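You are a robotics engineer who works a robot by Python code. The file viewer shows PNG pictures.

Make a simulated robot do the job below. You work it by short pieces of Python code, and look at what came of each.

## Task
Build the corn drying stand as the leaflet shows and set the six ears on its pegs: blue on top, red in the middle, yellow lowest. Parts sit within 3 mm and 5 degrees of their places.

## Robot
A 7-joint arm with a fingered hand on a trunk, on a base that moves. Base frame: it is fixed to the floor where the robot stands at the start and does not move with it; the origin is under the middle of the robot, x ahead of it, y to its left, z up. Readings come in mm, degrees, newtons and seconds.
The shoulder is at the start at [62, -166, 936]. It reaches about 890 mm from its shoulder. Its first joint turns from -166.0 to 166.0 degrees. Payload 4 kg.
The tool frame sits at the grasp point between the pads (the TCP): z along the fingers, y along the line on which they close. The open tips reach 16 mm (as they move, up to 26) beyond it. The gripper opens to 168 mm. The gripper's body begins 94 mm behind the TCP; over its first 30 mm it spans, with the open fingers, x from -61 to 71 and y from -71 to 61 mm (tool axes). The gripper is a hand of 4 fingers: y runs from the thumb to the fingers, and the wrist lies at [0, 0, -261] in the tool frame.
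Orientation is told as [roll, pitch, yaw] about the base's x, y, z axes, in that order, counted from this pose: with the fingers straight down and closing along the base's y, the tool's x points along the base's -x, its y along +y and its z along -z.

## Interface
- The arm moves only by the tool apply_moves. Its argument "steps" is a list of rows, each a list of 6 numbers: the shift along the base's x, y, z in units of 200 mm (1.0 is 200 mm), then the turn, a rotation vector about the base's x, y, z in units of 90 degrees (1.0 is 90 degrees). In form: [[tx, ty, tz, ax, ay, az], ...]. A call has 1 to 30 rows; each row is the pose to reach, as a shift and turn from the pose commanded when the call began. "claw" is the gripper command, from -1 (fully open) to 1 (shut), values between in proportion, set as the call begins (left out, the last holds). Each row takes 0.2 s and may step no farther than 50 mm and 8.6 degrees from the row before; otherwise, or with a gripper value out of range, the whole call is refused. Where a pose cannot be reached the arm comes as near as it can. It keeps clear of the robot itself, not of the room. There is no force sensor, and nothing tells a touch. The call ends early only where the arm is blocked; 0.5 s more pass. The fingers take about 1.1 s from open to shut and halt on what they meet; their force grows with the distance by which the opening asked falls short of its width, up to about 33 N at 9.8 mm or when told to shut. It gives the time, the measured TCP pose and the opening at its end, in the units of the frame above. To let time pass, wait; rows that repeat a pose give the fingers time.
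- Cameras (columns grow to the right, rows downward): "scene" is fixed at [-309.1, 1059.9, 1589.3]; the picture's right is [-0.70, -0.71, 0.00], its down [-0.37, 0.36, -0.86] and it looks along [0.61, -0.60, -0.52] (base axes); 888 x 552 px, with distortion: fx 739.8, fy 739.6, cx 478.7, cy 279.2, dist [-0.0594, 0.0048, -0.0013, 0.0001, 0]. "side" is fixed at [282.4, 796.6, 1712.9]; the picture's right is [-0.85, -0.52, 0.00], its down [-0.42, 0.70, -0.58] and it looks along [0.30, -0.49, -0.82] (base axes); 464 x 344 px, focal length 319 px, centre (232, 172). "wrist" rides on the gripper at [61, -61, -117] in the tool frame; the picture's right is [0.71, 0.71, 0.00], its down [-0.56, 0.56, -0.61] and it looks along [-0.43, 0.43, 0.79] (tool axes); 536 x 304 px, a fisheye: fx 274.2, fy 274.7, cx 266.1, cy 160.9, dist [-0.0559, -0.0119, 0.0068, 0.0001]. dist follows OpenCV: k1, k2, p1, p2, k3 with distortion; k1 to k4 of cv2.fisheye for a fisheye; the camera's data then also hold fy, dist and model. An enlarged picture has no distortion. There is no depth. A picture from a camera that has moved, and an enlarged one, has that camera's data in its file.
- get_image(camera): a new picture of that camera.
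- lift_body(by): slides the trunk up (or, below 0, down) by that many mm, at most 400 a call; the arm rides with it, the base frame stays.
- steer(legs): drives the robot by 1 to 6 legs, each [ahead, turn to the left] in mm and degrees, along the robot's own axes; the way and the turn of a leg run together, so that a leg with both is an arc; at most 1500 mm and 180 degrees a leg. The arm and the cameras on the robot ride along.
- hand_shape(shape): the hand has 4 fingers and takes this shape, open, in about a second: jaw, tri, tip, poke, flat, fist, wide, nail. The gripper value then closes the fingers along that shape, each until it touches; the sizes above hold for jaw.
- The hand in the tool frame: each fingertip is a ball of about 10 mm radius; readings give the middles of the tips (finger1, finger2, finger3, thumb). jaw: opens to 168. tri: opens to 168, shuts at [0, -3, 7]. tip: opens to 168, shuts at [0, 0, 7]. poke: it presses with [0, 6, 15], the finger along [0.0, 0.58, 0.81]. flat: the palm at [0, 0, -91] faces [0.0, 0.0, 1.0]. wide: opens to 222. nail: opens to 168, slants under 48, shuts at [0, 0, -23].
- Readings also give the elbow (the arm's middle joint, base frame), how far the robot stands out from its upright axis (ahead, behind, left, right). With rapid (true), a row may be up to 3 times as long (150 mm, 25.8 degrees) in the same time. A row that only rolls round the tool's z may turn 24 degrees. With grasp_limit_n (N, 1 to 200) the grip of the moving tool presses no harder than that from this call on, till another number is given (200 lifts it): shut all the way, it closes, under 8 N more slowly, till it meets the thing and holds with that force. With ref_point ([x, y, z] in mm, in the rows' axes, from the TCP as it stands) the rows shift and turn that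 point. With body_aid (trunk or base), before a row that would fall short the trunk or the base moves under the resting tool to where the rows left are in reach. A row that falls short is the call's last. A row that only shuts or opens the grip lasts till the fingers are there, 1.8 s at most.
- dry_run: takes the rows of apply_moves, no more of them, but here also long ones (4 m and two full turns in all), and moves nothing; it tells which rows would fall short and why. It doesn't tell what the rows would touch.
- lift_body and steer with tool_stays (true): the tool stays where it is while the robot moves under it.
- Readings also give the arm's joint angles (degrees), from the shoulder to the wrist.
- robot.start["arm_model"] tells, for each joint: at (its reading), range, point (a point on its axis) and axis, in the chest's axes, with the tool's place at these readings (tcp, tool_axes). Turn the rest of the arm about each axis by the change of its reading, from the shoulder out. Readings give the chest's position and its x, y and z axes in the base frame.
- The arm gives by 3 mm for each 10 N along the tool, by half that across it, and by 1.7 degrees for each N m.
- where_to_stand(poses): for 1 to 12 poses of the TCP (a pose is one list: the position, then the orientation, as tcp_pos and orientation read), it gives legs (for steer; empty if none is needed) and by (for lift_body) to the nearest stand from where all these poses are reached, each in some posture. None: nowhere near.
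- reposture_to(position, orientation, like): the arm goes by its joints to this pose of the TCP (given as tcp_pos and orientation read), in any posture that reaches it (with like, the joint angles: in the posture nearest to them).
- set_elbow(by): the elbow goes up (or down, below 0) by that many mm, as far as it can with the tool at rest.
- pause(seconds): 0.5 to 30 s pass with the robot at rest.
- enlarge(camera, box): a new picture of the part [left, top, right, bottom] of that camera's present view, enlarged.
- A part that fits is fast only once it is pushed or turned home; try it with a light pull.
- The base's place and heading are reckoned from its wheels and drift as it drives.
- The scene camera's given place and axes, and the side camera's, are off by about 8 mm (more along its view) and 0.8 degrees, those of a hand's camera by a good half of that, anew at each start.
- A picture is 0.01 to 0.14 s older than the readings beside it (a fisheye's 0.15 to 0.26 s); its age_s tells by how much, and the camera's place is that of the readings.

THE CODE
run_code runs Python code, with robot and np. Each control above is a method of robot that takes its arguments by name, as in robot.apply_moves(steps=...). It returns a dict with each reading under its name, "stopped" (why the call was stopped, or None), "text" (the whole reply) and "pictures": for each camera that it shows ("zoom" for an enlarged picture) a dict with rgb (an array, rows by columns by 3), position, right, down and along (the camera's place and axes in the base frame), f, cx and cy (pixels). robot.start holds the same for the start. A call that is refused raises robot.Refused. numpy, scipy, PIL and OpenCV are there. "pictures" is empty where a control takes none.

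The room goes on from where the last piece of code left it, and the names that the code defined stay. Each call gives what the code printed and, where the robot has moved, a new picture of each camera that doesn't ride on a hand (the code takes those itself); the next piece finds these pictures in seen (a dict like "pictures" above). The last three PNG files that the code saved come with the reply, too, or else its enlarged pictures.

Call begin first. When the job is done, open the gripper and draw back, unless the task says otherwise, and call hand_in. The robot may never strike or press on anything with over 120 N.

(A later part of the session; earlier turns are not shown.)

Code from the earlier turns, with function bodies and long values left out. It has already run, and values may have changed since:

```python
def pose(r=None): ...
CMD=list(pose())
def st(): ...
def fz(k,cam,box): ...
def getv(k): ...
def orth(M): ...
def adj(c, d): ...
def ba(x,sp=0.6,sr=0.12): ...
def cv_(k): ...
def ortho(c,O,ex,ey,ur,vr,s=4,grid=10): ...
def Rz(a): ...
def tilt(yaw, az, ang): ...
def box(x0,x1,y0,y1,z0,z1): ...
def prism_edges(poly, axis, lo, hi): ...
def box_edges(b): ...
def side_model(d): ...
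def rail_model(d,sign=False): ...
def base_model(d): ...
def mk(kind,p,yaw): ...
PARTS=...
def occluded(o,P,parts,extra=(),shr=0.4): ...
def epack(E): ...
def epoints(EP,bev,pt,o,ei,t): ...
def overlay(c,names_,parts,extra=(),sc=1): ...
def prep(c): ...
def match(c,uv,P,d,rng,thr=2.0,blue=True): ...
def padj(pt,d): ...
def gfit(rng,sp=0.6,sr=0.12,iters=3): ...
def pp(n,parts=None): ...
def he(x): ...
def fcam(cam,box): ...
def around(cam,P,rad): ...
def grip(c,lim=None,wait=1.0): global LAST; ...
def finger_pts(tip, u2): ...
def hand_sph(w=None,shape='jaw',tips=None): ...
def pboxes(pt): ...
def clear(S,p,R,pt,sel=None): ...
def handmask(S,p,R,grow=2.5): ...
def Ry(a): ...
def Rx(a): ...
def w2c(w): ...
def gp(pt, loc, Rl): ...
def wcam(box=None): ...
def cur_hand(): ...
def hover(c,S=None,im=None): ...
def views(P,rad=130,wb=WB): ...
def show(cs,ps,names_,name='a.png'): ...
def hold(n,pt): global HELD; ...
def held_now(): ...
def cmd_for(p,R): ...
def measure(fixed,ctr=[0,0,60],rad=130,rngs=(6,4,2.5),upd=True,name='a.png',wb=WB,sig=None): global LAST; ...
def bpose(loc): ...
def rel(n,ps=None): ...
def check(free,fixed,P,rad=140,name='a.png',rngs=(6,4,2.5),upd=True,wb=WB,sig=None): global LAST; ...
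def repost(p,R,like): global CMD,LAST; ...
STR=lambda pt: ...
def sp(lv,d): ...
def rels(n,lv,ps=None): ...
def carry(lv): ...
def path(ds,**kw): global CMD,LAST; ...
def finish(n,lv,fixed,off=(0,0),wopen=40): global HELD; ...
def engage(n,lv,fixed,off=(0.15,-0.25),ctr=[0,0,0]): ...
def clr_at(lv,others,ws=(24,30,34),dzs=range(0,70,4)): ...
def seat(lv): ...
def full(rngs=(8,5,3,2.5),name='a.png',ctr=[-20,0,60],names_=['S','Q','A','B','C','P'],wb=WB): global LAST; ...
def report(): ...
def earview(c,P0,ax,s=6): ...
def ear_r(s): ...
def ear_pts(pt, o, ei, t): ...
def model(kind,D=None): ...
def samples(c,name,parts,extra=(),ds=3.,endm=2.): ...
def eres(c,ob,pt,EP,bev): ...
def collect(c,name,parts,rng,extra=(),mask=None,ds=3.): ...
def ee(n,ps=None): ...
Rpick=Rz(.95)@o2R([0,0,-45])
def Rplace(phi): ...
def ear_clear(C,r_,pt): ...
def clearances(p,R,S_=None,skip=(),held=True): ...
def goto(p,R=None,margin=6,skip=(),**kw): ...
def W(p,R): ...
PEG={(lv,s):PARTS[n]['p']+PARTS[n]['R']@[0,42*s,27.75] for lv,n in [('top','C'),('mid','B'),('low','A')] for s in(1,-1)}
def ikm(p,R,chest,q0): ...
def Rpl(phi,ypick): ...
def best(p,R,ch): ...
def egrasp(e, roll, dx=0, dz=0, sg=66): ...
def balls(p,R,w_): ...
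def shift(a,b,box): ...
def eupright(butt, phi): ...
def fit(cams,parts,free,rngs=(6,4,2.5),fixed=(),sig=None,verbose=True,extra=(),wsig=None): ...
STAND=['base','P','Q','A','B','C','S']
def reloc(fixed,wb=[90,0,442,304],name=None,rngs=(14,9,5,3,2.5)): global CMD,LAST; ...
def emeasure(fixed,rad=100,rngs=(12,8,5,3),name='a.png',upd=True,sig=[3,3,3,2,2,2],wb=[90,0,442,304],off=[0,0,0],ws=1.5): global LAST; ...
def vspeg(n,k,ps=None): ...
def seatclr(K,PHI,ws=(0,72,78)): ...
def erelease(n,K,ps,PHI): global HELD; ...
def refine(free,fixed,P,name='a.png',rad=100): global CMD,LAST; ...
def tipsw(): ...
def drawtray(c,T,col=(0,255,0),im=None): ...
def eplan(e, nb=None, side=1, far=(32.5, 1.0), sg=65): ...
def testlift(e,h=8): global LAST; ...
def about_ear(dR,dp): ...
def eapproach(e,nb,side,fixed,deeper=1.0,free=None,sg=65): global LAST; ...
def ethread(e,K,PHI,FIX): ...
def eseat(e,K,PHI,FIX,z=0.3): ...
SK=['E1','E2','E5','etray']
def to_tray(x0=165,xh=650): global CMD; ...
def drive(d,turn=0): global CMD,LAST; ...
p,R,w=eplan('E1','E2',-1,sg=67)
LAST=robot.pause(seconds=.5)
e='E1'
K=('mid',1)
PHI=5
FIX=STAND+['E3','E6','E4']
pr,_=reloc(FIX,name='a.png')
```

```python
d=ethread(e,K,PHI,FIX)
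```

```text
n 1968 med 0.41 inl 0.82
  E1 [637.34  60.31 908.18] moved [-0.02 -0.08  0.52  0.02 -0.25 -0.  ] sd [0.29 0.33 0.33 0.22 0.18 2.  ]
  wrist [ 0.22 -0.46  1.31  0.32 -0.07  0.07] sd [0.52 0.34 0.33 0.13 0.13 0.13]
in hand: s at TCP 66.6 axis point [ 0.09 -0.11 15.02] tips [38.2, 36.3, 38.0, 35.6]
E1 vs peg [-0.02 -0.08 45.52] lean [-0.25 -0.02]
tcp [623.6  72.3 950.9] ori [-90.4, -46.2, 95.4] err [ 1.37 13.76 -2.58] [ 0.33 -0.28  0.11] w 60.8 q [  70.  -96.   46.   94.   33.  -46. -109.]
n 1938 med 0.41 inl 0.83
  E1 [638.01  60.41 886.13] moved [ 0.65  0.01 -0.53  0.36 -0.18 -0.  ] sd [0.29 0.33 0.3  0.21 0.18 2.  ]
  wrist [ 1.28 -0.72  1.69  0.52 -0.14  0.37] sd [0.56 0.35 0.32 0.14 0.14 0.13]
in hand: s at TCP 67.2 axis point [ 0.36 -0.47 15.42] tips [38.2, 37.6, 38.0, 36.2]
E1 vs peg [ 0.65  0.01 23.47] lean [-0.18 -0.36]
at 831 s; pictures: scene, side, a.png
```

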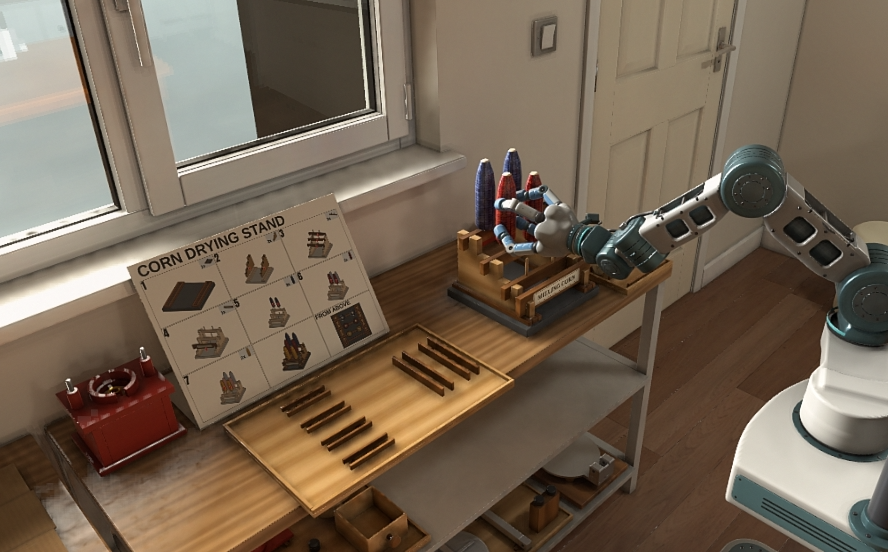

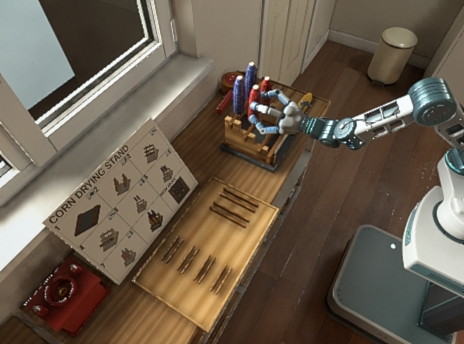

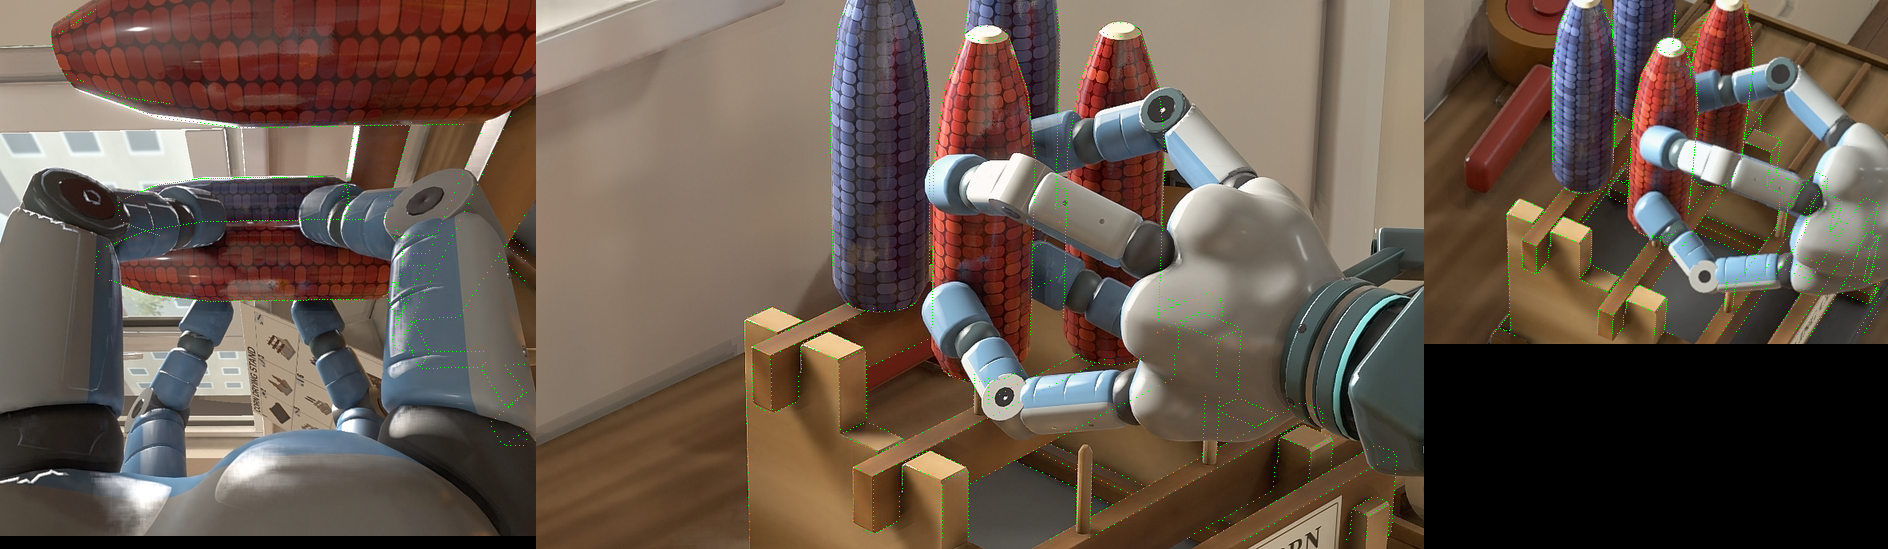

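```python
ps=eseat(e,K,PHI,FIX,z=0.5)
erelease(e,K,ps,PHI)
```

```text
tcp [623.6  72.3 928.7] ori [-90.5, -46.2, 95.4] err [ 1.37 13.76 -1.28] [ 0.34 -0.35  0.04] w 59.8 q [  70.  -96.   50.   93.   35.  -48. -106.]
n 1982 med 0.37 inl 0.84
  E1 [637.81  60.54 863.58] moved [ 0.46  0.14  0.42  0.44 -0.05 -0.  ] sd [0.29 0.33 0.3  0.21 0.18 2.  ]
  wrist [ 0.81 -0.74  1.46  0.42 -0.2   0.32] sd [0.53 0.32 0.38 0.14 0.14 0.12]
in hand: s at TCP 66.2 axis point [ 0.35 -0.4  15.39] tips [38.2, 37.1, 38.0, 35.8]
E1 vs peg [0.46 0.14 0.92] lean [-0.05 -0.44]
claw 0.0714285714285714 w 78.7 [[48.6, 0.3, 5.4], [-0.8, 47.4, 7.1], [-47.7, -0.1, 5.9], [0.3, -47.8, 7.2]]
tcp [519.3  63.  974.6] ori [-90.5, -46.2, 95.5] err [ 1.67 13.61 -1.88] [ 0.34 -0.35  0.14] w 78.7 q [  85. -118.   36.  110.   46.  -47.  -97.]
n 2085 med 0.34 inl 0.86
  E1 [637.09  61.66 863.58] moved [-0.72  1.12 -0.   -0.09  0.04 -0.  ] sd [0.35 0.4  0.31 0.21 0.19 1.  ]
  wrist [-0.03 -0.26  0.16  0.06 -0.06 -0.01] sd [0.4  0.42 0.43 0.1  0.09 0.1 ]
E1 vs peg [-0.26  1.26  0.92] lean [-0.01 -0.34]
at 842 s; pictures: scene, side, b.png, a.png
```

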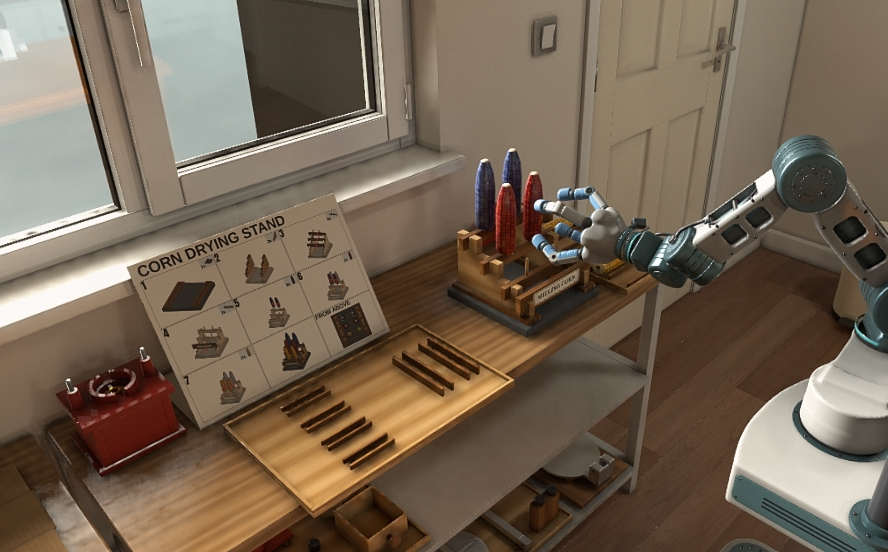

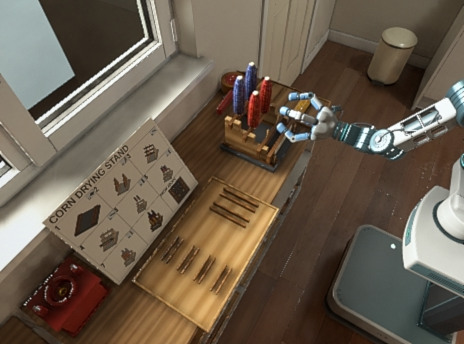

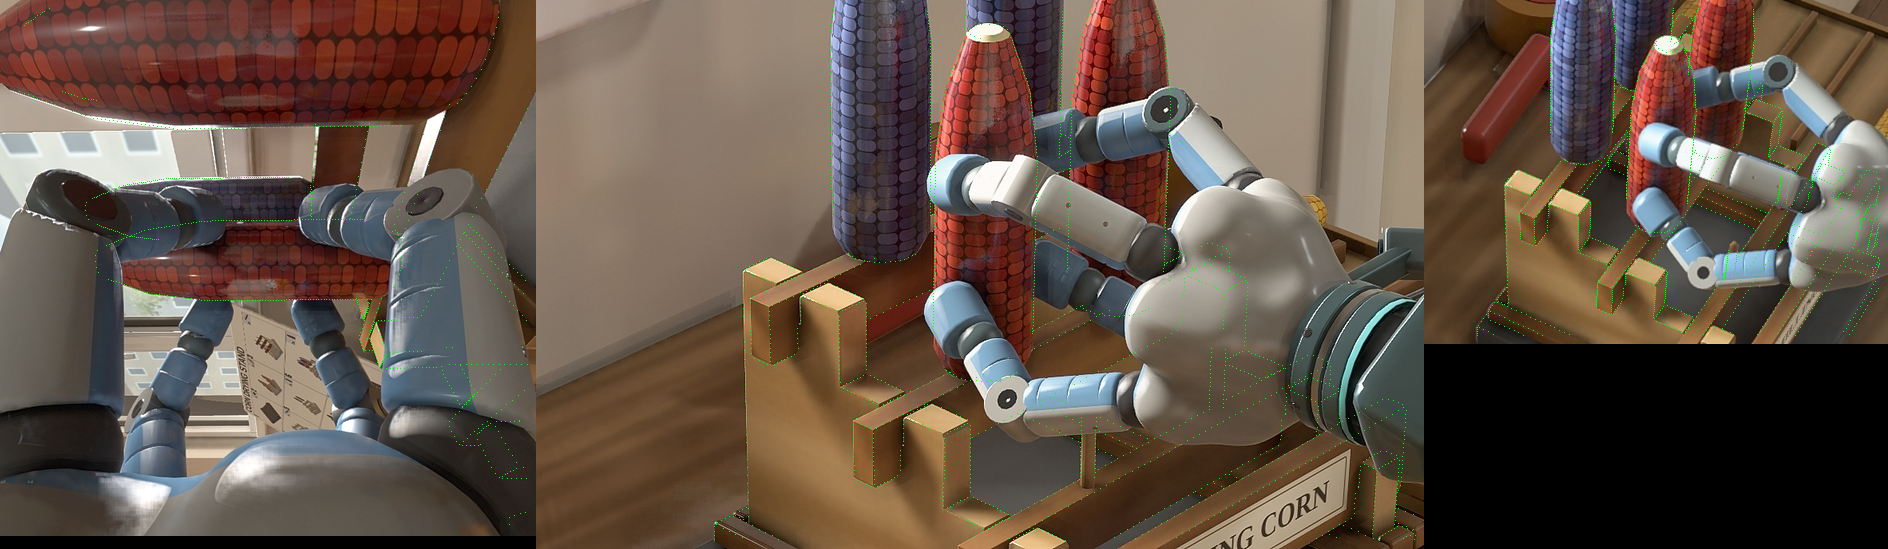

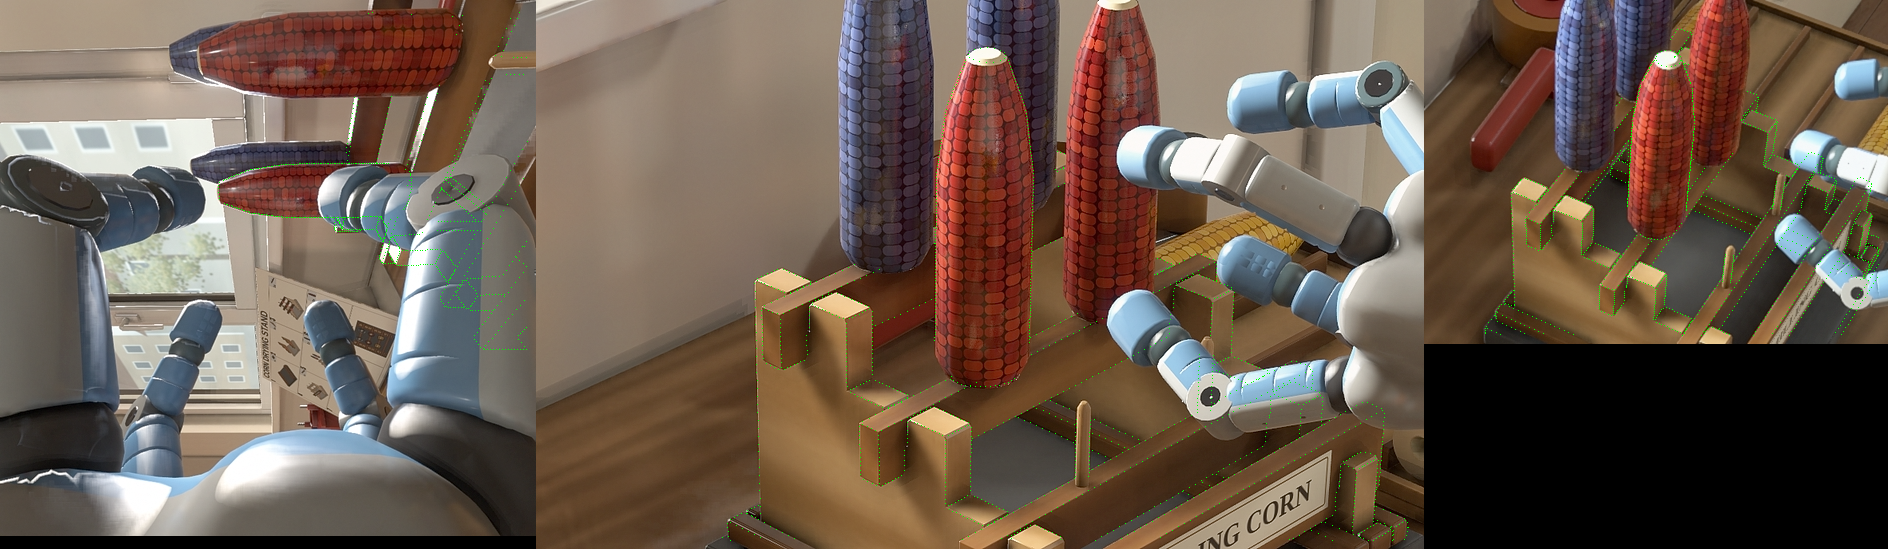

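```python
SK=['E2','E5','etray']
pr,_=to_tray(165,660); print('offset',pose()[0]-pr); CMD[0]=CMD[0]+(pr-CMD[0])*.8
PARTS['E5']['p'][0]=753
p,R,w=eplan('E5',None,1,sg=69)
grip(w2c(w),lim=5,wait=.5)
goto(p+[0,0,60],R,step=20,rot=5)
refine(['E5'],['base','P','S','A','C','B'],[730,-220,790],rad=120); st()
```

```text
tcp [ 352.9 -227.3  978.1] ori [-0.1, -0.6, -44.4] err [ 3.  12.7 -1.9] [-0.49 -0.36 -0.35] w 78.6 q [ 84. -70.  25.  66.  15.  89. -73.]
[169.4, 54.4, 1.7]
tcp [ 663.6 -215.6  978. ] ori [0.0, -0.7, -44.3] err [ 3.  12.7 -1.9] [-0.49 -0.5  -0.45] w 78.6 q [ 84. -71.  25.  66.  15.  88. -73.]
tcp [ 665.8 -202.7  929.1] ori [0.1, -0.7, -44.1] err [ 5.8 12.3 -0.9] [-0.42 -0.57 -0.05] w 78.6 q [ 96. -83.  32.  66.   3.  82. -60.]
n 210 med 0.48 inl 0.79
  wrist [-3.56 -0.65  3.45  0.07 -0.33  0.25] sd [1.43 1.37 1.11 0.24 0.25 0.24]
reloc shift [ 1.54 -4.29 -3.2 ] turn [-0.1   0.07 -0.4 ]
offset [ 4.16 16.79  2.4 ]
near [-32.5   1. ] roll -0.0 centre [0. 1.] w 73.3
claw 0.12709664816367638 w 72.7 [[46.1, -0.2, 7.8], [0.3, 46.2, 6.4], [-46.2, 0.6, 6.8], [0.0, -46.8, 7.3]]
tcp [ 758.3 -210.3  838.3] ori [0.0, -0.5, -44.0] err [ 3.97 15.52  1.1 ] [-0.35 -0.36 -0.23] w 72.7 q [ 80. -67.  49.  55.   1.  76. -59.]
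n 750 med 0.36 inl 0.88
  E5 [ 752.29 -155.47  769.43] moved [-0.71  0.67  0.02 -0.01 -0.03  0.06] sd [0.59 0.71 0.15 0.1  1.   0.31]
  wrist [-1.86 -1.74  0.14  0.02 -0.03 -0.02] sd [0.89 0.51 1.02 0.12 0.12 0.18]
hand shift [-1.27 -1.97 -1.21] turn [-0.04  0.02 -0.  ]
E5 butt [ 752.29 -155.47  769.43] axis [  1.3 -57.3   0.1]
tcp [ 758.5 -210.   838.2] ori [0.0, -0.6, -44.1] err [ 5.44 17.79  2.21] [-0.42 -0.43 -0.33] w 72.7 q [ 80. -67.  49.  55.   2.  76. -59.]
at 854 s; pictures: scene, side, b.png, a.png
```

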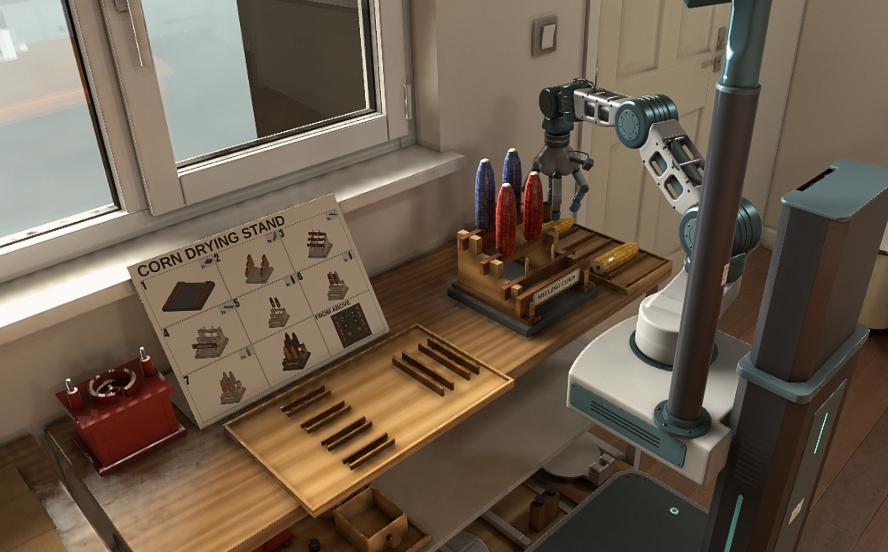

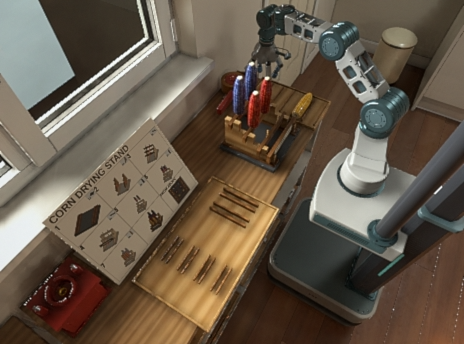

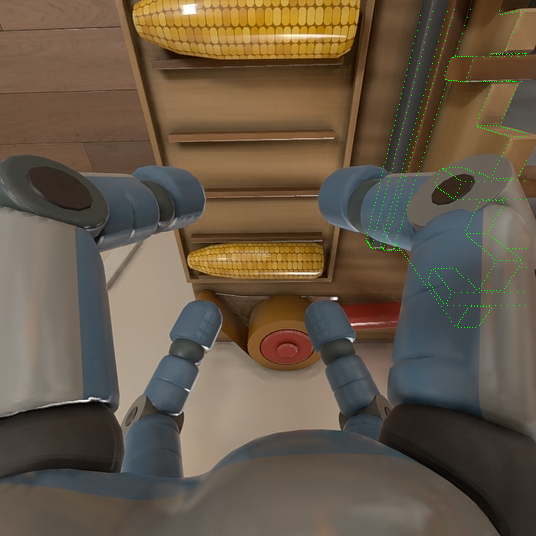

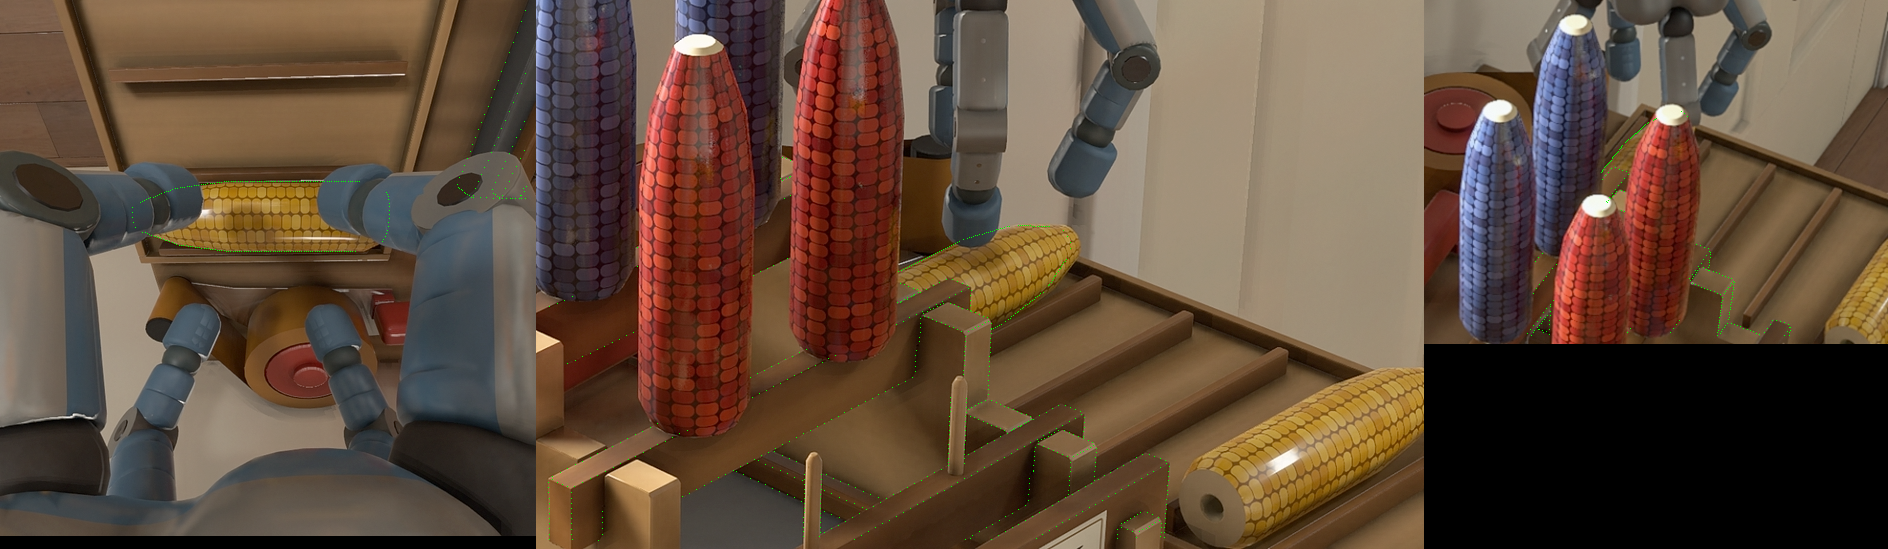

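```python
CMD[0][2]=pose()[0][2]-0.7
eapproach('E5',None,1,['base','P','S','A','C','B'],deeper=0.5,sg=69)
grip(1,lim=5,wait=1); grip(1,lim=10,wait=.5); print(tipsw())
testlift('E5')
```

```text
near [-32.5   1. ] roll -0.0 centre [0. 1.] w 73.3
n 495 med 0.35 inl 0.86
  E5 [ 752.3  -156.69  769.45] moved [ 0.02 -1.22  0.01 -0.01 -0.02 -0.17] sd [0.62 0.81 0.15 0.1  1.   0.37]
  wrist [ 0.78 -1.1  -0.88  0.01  0.01  0.04] sd [1.38 0.41 0.93 0.12 0.12 0.19]
hand shift [-1.45  0.77 -0.01] turn [ 0.03  0.01 -0.03]
E5 butt [ 752.3  -156.69  769.45] axis [  1.1 -57.3   0.1]
near [-32.5   1. ] roll -0.0 centre [0. 1.] w 73.3
tcp [ 761.3 -208.2  778.5] ori [0.0, -0.6, -44.1] err [ 7.8  18.17  1.74] [-0.42 -0.43 -0.22] w 72.7 q [ 83. -70.  55.  56.   1.  68. -58.]
[[ 720.28 -193.87  768.75]
 [ 785.46 -192.17  770.15]
 [ 787.36 -257.27  769.75]
 [ 721.21 -259.41  769.25]]
claw 1 w 61.1 [[38.9, 0.1, 6.4], [0.6, 41.3, 5.9], [-41.0, 0.2, 5.7], [1.0, -38.2, 5.2]]
claw 1 w 60.3 [[38.9, 0.1, 6.4], [0.1, 39.6, 6.2], [-40.2, 0.1, 6.2], [-0.7, -36.4, 5.2]]
[[ 725.68 -198.64  770.15]
 [ 781.03 -197.07  770.35]
 [ 782.69 -253.47  770.35]
 [ 728.92 -252.4   771.35]]
tcp [ 759.8 -207.9  785.3] ori [0.0, -0.7, -44.1] err [ 6.3  18.47  0.54] [-0.49 -0.5  -0.22] w 60.2 q [ 83. -70.  54.  56.   1.  69. -58.]
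((0.4087819361805458, 0.1356086573198354), 0.9498662359920549) ((0.43761968006866425, -0.6636827152009204), 0.9582318757419233)
59.9 [[38.5, 0.1, 6.8], [0.1, 39.6, 6.2], [-40.2, 0.1, 6.2], [-0.7, -36.4, 5.2]]
at 865 s; pictures: scene, side, a.png, b.png
```

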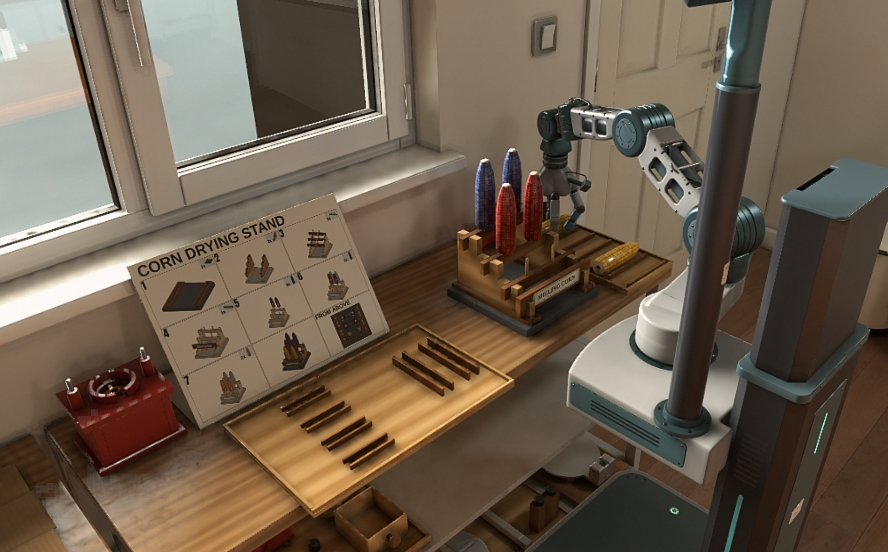

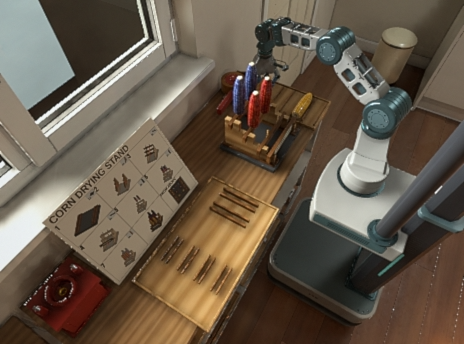

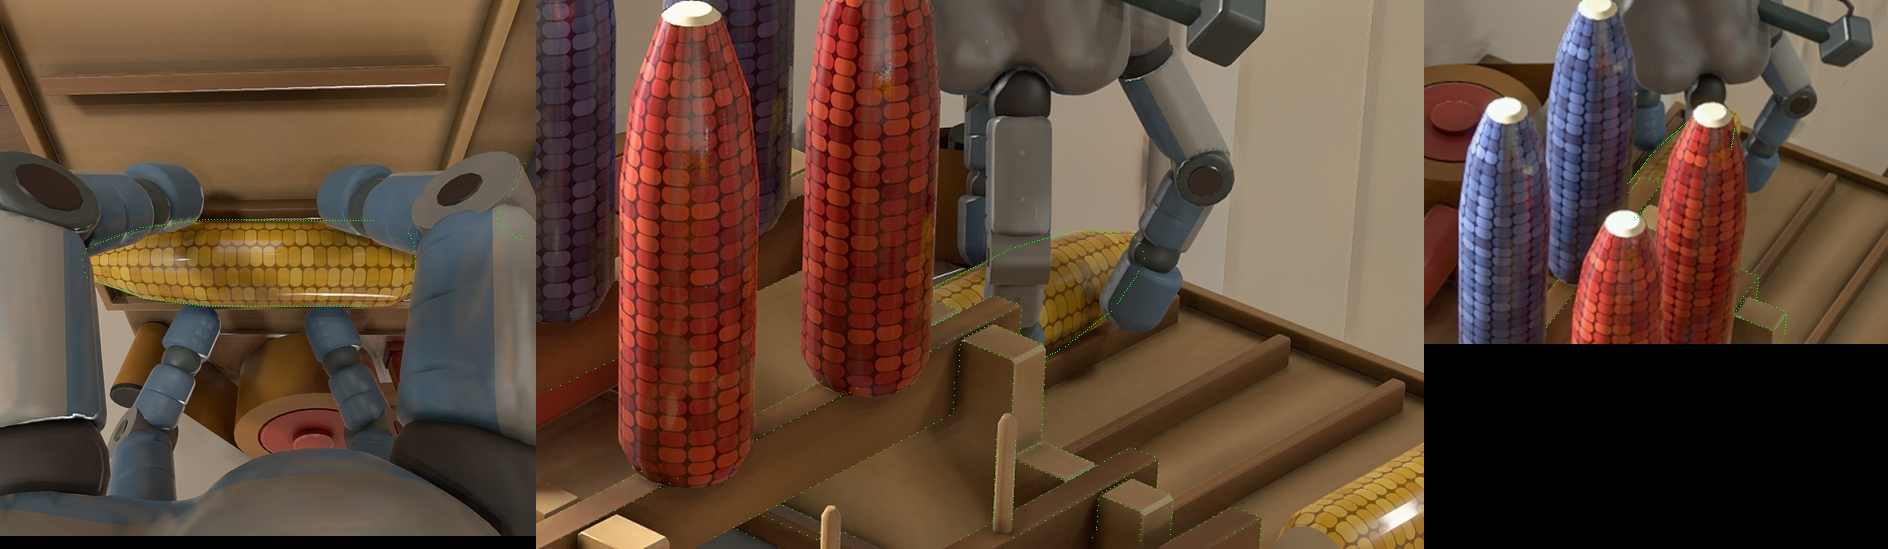

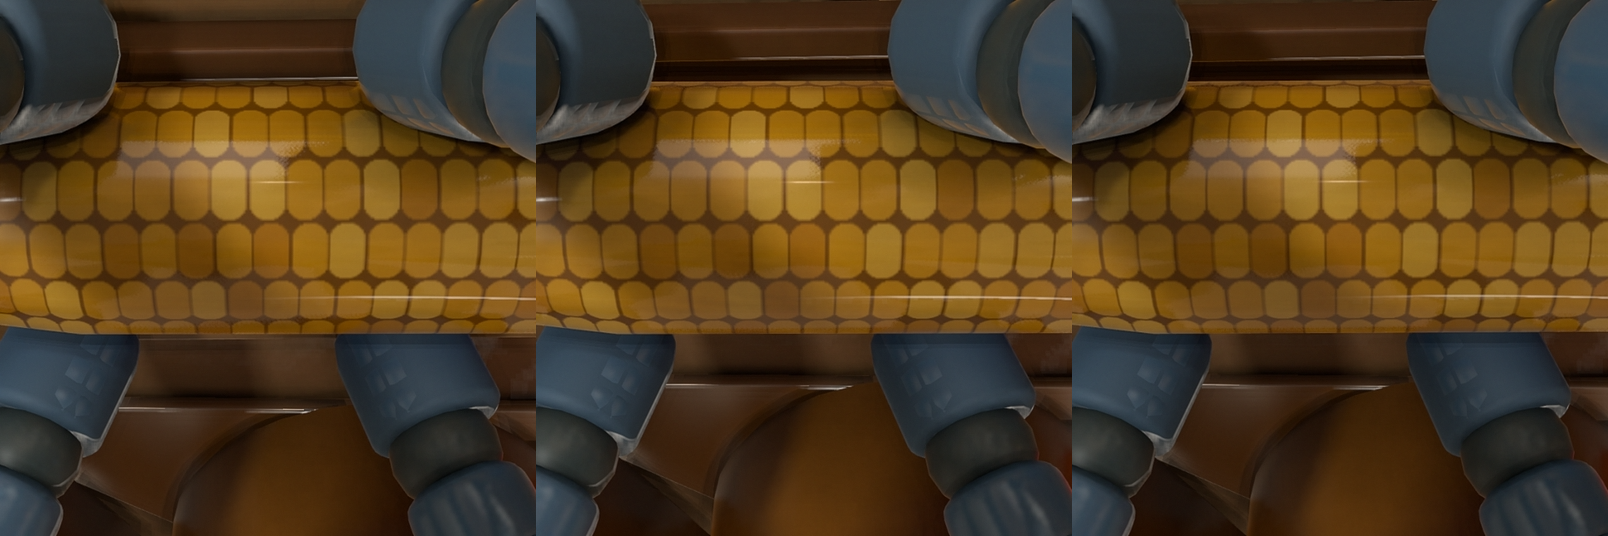

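```python
e='E5'; K=('low',-1); PHI=4
goto(CMD[0]+[0,0,32],step=8,skip=SK,margin=0,quiet=True)
goto([725,-228,880],Rpick,step=15,rot=4,margin=5,quiet=True)
goto([660,-240,960],Rpick,step=20,margin=10)
ps,cs=emeasure(['C','B','E4','E6'],name='b.png')
drive(-175-LAST['robot x, y, heading'][0])
goto(*eupright([490,-30,925],PHI),step=30,rot=7,margin=15)
FIX=STAND+['E3','E6','E4','E1']
pr,_=reloc(FIX,name='a.png'); print(pr-CMD[0])
```

```text
tcp [ 666.8 -222.9  961.8] ori [0.1, -0.7, -44.1] err [ 6.8 17.1  1.8] [-0.42 -0.57 -0.05] w 59.4 q [ 89. -74.  28.  64.   7.  88. -67.]
n 600 med 0.41 inl 0.81
  E5 [ 658.56 -169.99  951.78] moved [-0.44  0.33 -0.9  -0.43 -0.01 -1.  ] sd [0.43 0.6  0.41 0.19 2.   0.26]
  wrist [ 1.25 -0.78 -1.26  0.06  0.13  0.13] sd [1.07 0.52 0.81 0.18 0.17 0.16]
in hand: s at TCP 69.4 axis point [ 1.14 -1.19  7.38] tips [38.5, 39.0, 40.2, 36.4]
[-180.0, 45.2, 1.9]
tcp [ 324.3 -230.7  961.3] ori [0.0, -0.7, -43.9] err [ 6.7 17.4  1.7] [-0.49 -0.5  -0.05] w 59.0 q [ 88. -73.  28.  64.   8.  87. -67.]
tcp [488.2 -12.1 995.9] ori [-89.9, -44.4, 94.6] err [ 5.83 17.47  1.3 ] [ 0.43 -0.41  0.67] w 59.0 q [  86. -103.   25.  119.   25.  -52. -116.]
n 601 med 0.37 inl 0.84
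  wrist [-2.71 -2.01  1.75  0.7  -0.32  0.14] sd [1.15 0.73 0.76 0.14 0.17 0.13]
reloc shift [ 3.73 -1.55  3.46] turn [ 0.32 -0.15 -0.7 ]
[ 3.73 -1.55  3.46]
at 879 s; pictures: scene, side, b.png, a.png
```

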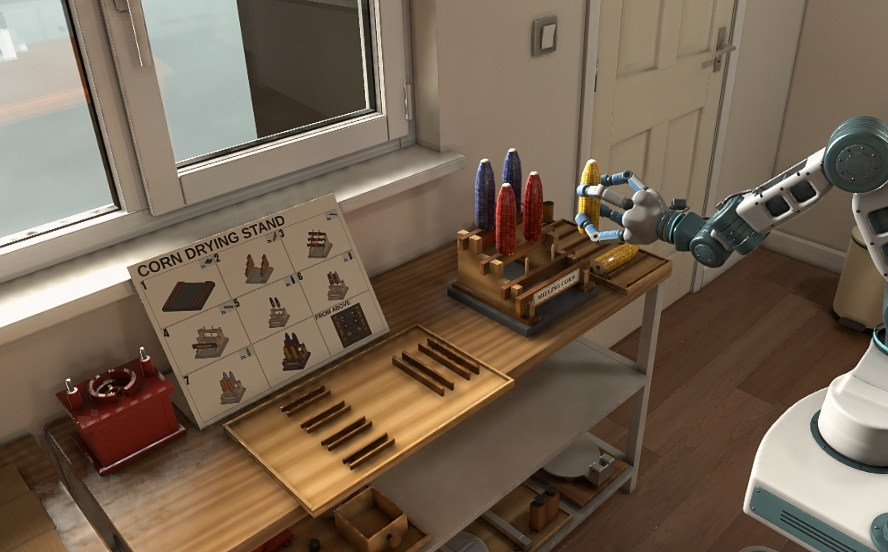

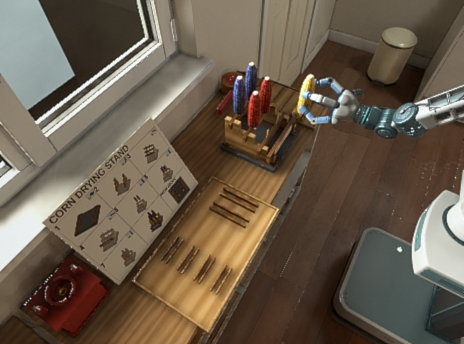

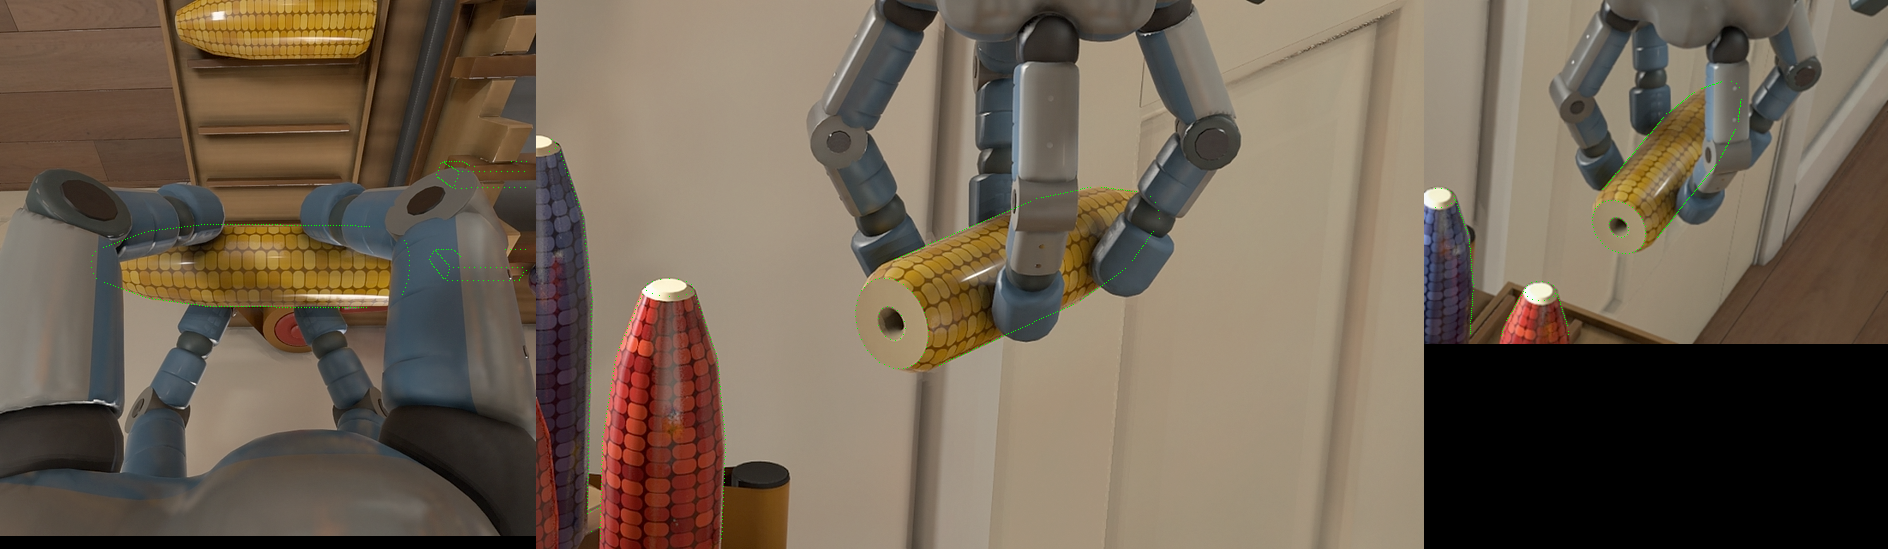

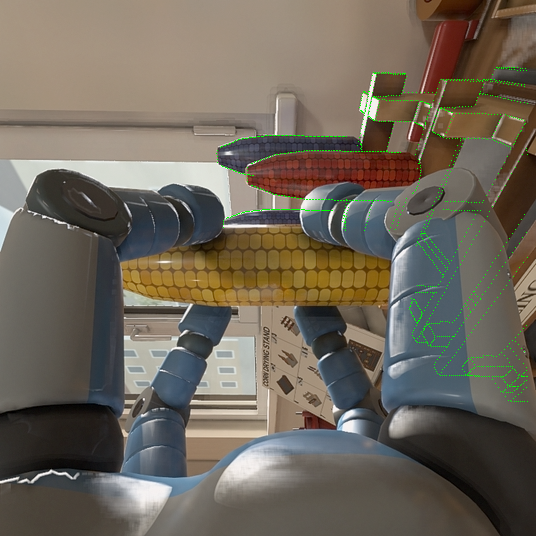

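```python
CMD[0]=CMD[0]+(pr-CMD[0])*0.8
goto(*eupright(PEG[K]+[-30,0,70],PHI),step=20,margin=10,quiet=True)
goto(*eupright(PEG[K]+[-3,0,55],PHI),step=8,margin=8)
ps,cs=emeasure(FIX,rad=115,off=[0,0,-15]); vspeg(e,K); seatclr(K,PHI)
```

```text
tcp [571.2  -5.1 950.4] ori [-90.0, -44.4, 94.7] err [ 2.62 18.8  -1.83] [ 0.43 -0.48  0.7 ] w 59.0 q [  75.  -89.   40.  105.   20.  -53. -120.]
n 2689 med 0.36 inl 0.85
  E5 [577.75 -25.15 881.23] moved [ 1.55 -0.82 -1.39 -1.1   0.15 -0.  ] sd [0.25 0.34 0.31 0.2  0.15 2.  ]
  wrist [ 0.78  0.07 -0.85  0.64 -0.2   0.27] sd [0.64 0.42 0.38 0.11 0.13 0.1 ]
in hand: s at TCP 70.8 axis point [ 0.83 -0.9   9.14] tips [38.5, 39.1, 38.6, 36.4]
E5 vs peg [-1.45 -0.82 53.61] lean [0.15 1.1 ]
0 {'P': 21.7, 'A': 12.6, 'S': 15.7}
72 {'P': 19.1, 'A': 17.2, 'S': 13.7}
78 {'P': 17.9, 'A': 19.3, 'S': 13.0}
at 882 s; pictures: scene, side, a.png
```

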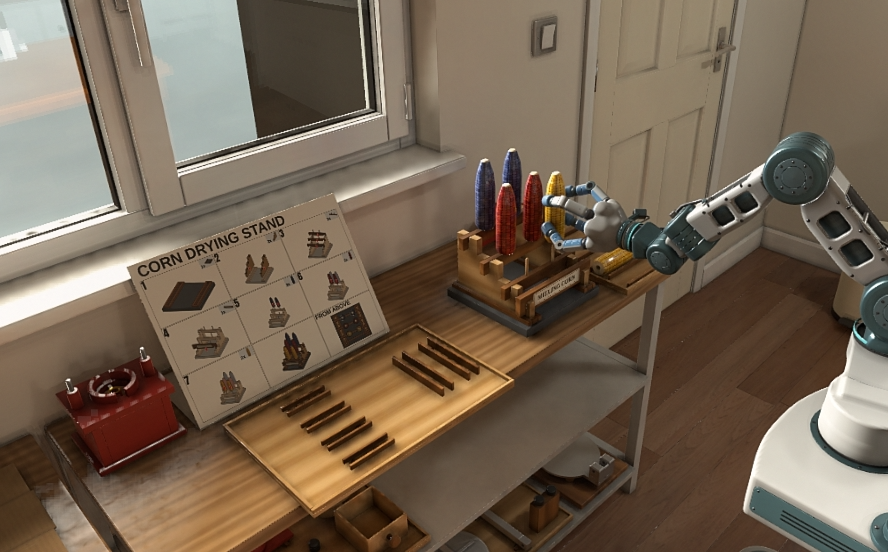

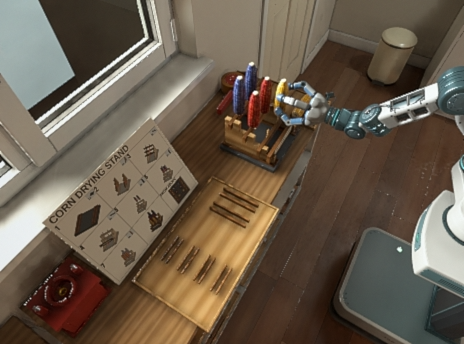

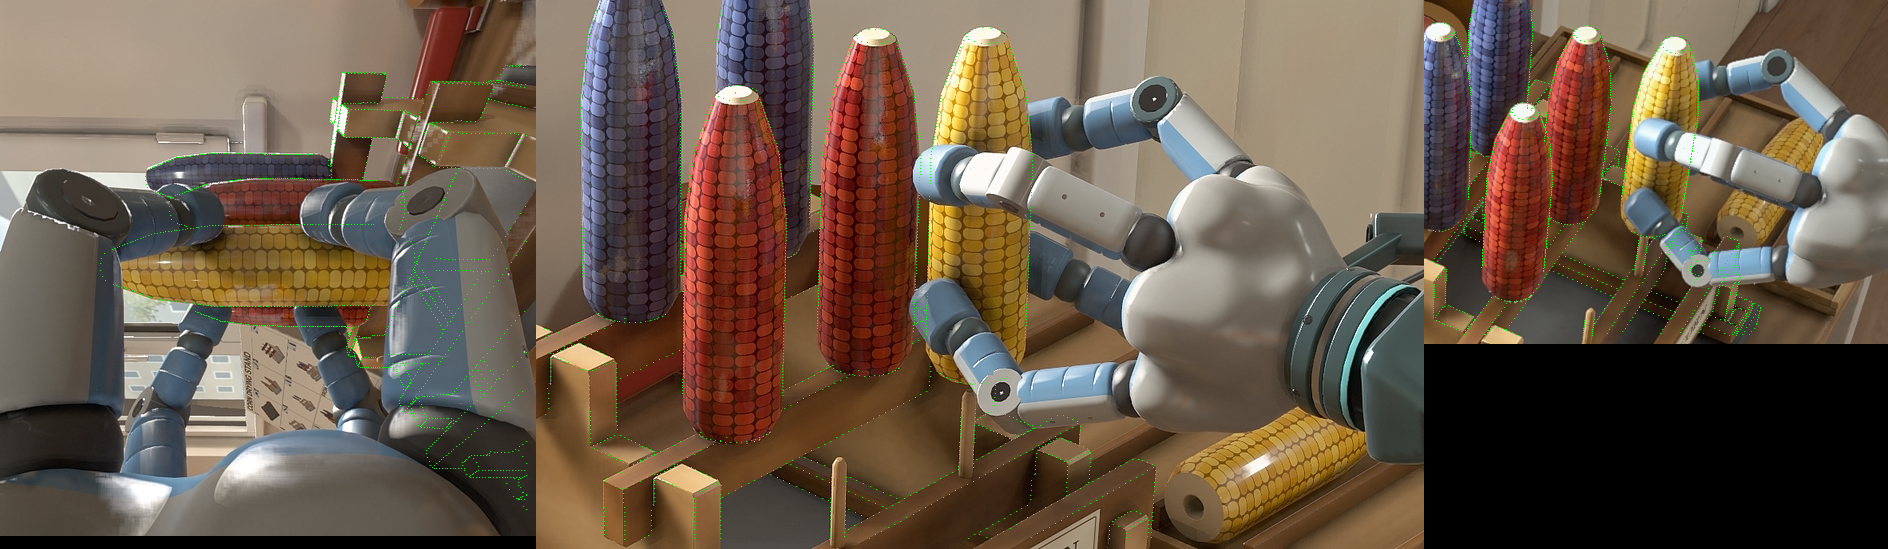

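```python
d=ethread(e,K,PHI,FIX)
```

```text
n 2733 med 0.38 inl 0.84
  E5 [579.99 -24.56 872.66] moved [ 0.78 -0.23  0.04 -0.23 -0.03 -0.  ] sd [0.26 0.34 0.3  0.21 0.16 2.  ]
  wrist [ 0.58 -0.31 -0.4   0.65 -0.15  0.15] sd [0.61 0.4  0.34 0.1  0.13 0.1 ]
in hand: s at TCP 70.8 axis point [ 0.82 -0.91  9.9 ] tips [38.5, 39.1, 38.6, 36.4]
E5 vs peg [ 0.78 -0.23 45.04] lean [-0.03  0.23]
tcp [570.9  -5.4 922.3] ori [-90.3, -45.2, 94.8] err [ 1.81 19.09 -0.29] [-0.08 -0.52  0.59] w 59.3 q [  74.  -89.   45.  104.   23.  -57. -116.]
n 2761 med 0.34 inl 0.84
  E5 [579.29 -24.84 852.16] moved [ 0.09 -0.51  0.54 -0.44 -0.32  0.  ] sd [0.27 0.35 0.28 0.21 0.16 2.  ]
  wrist [ 0.09 -0.09 -0.55  0.64 -0.07 -0.03] sd [0.55 0.36 0.31 0.1  0.12 0.1 ]
in hand: s at TCP 70.3 axis point [ 0.75 -0.91  9.6 ] tips [38.5, 39.1, 38.6, 36.4]
E5 vs peg [ 0.09 -0.51 24.54] lean [-0.32  0.44]
at 887 s; pictures: scene, side, a.png
```

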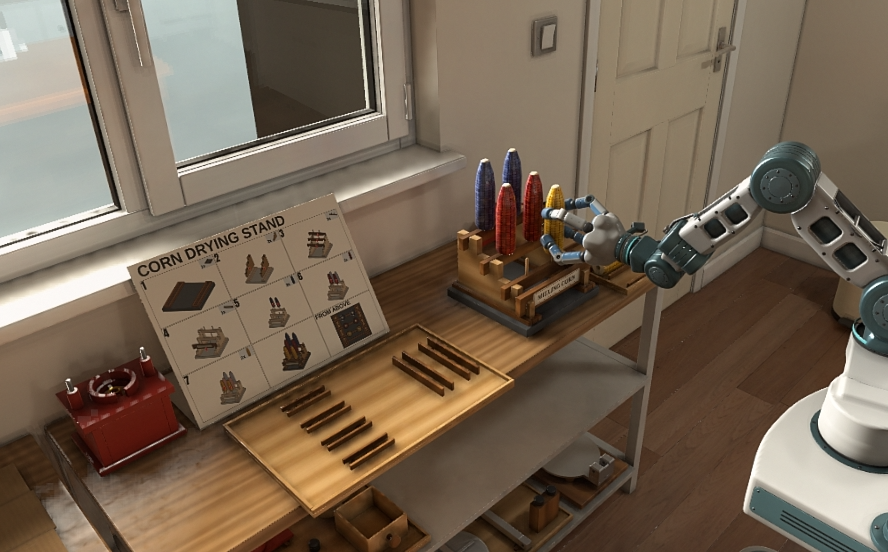

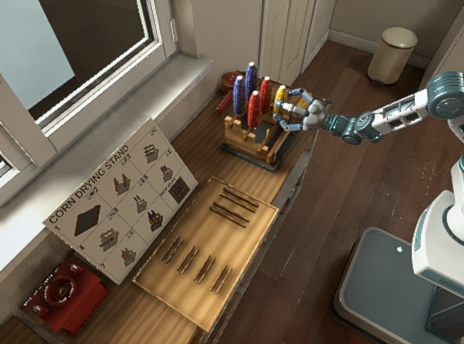

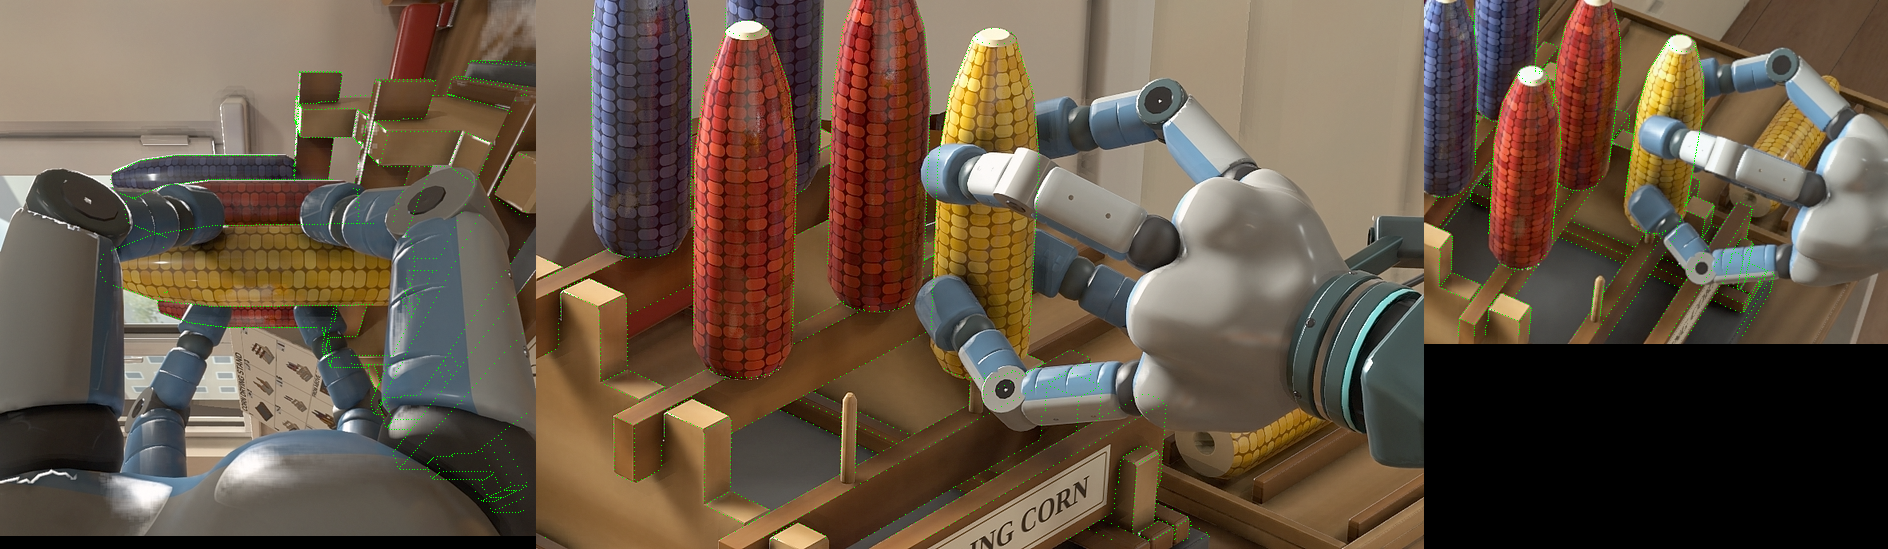

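```python
ps=eseat(e,K,PHI,FIX,z=0)
erelease(e,K,ps,PHI)
```

```text
tcp [571.2  -5.3 898.2] ori [-90.3, -45.2, 94.8] err [ 2.11 19.19 -0.39] [-0.08 -0.52  0.59] w 59.2 q [  74.  -89.   49.  103.   25.  -60. -113.]
n 2742 med 0.33 inl 0.86
  E5 [578.73 -24.71 828.35] moved [-0.47 -0.38  0.72 -0.22  0.22  0.  ] sd [0.26 0.33 0.29 0.21 0.16 2.  ]
  wrist [ 0.03 -0.02 -0.62  0.76 -0.13  0.01] sd [0.5  0.3  0.3  0.08 0.11 0.09]
in hand: s at TCP 70.0 axis point [ 0.92 -0.95  9.68] tips [38.5, 39.1, 38.6, 37.1]
E5 vs peg [-0.47 -0.38  0.72] lean [0.22 0.22]
claw 0.0714285714285714 w 78.7 [[49.2, 0.3, 6.9], [0.0, 48.7, 6.5], [-48.0, -0.6, 7.8], [0.2, -49.2, 7.0]]
tcp [468.3 -13.  942.7] ori [-90.3, -45.2, 94.7] err [ 3.95 18.82 -2.39] [-0.09 -0.52  0.49] w 78.6 q [  94. -114.   36.  117.   34.  -59. -105.]
n 2651 med 0.39 inl 0.83
  E5 [578.39 -24.54 827.62] moved [-0.34  0.17 -0.73  0.49 -0.02  0.  ] sd [0.29 0.36 0.26 0.21 0.17 1.  ]
  wrist [-0.13 -0.28  0.6   0.43 -0.2  -0.03] sd [0.38 0.36 0.34 0.07 0.07 0.08]
E5 vs peg [-0.81 -0.21 -0.  ] lean [ 0.2  -0.27]
at 899 s; pictures: scene, side, b.png, a.png
```

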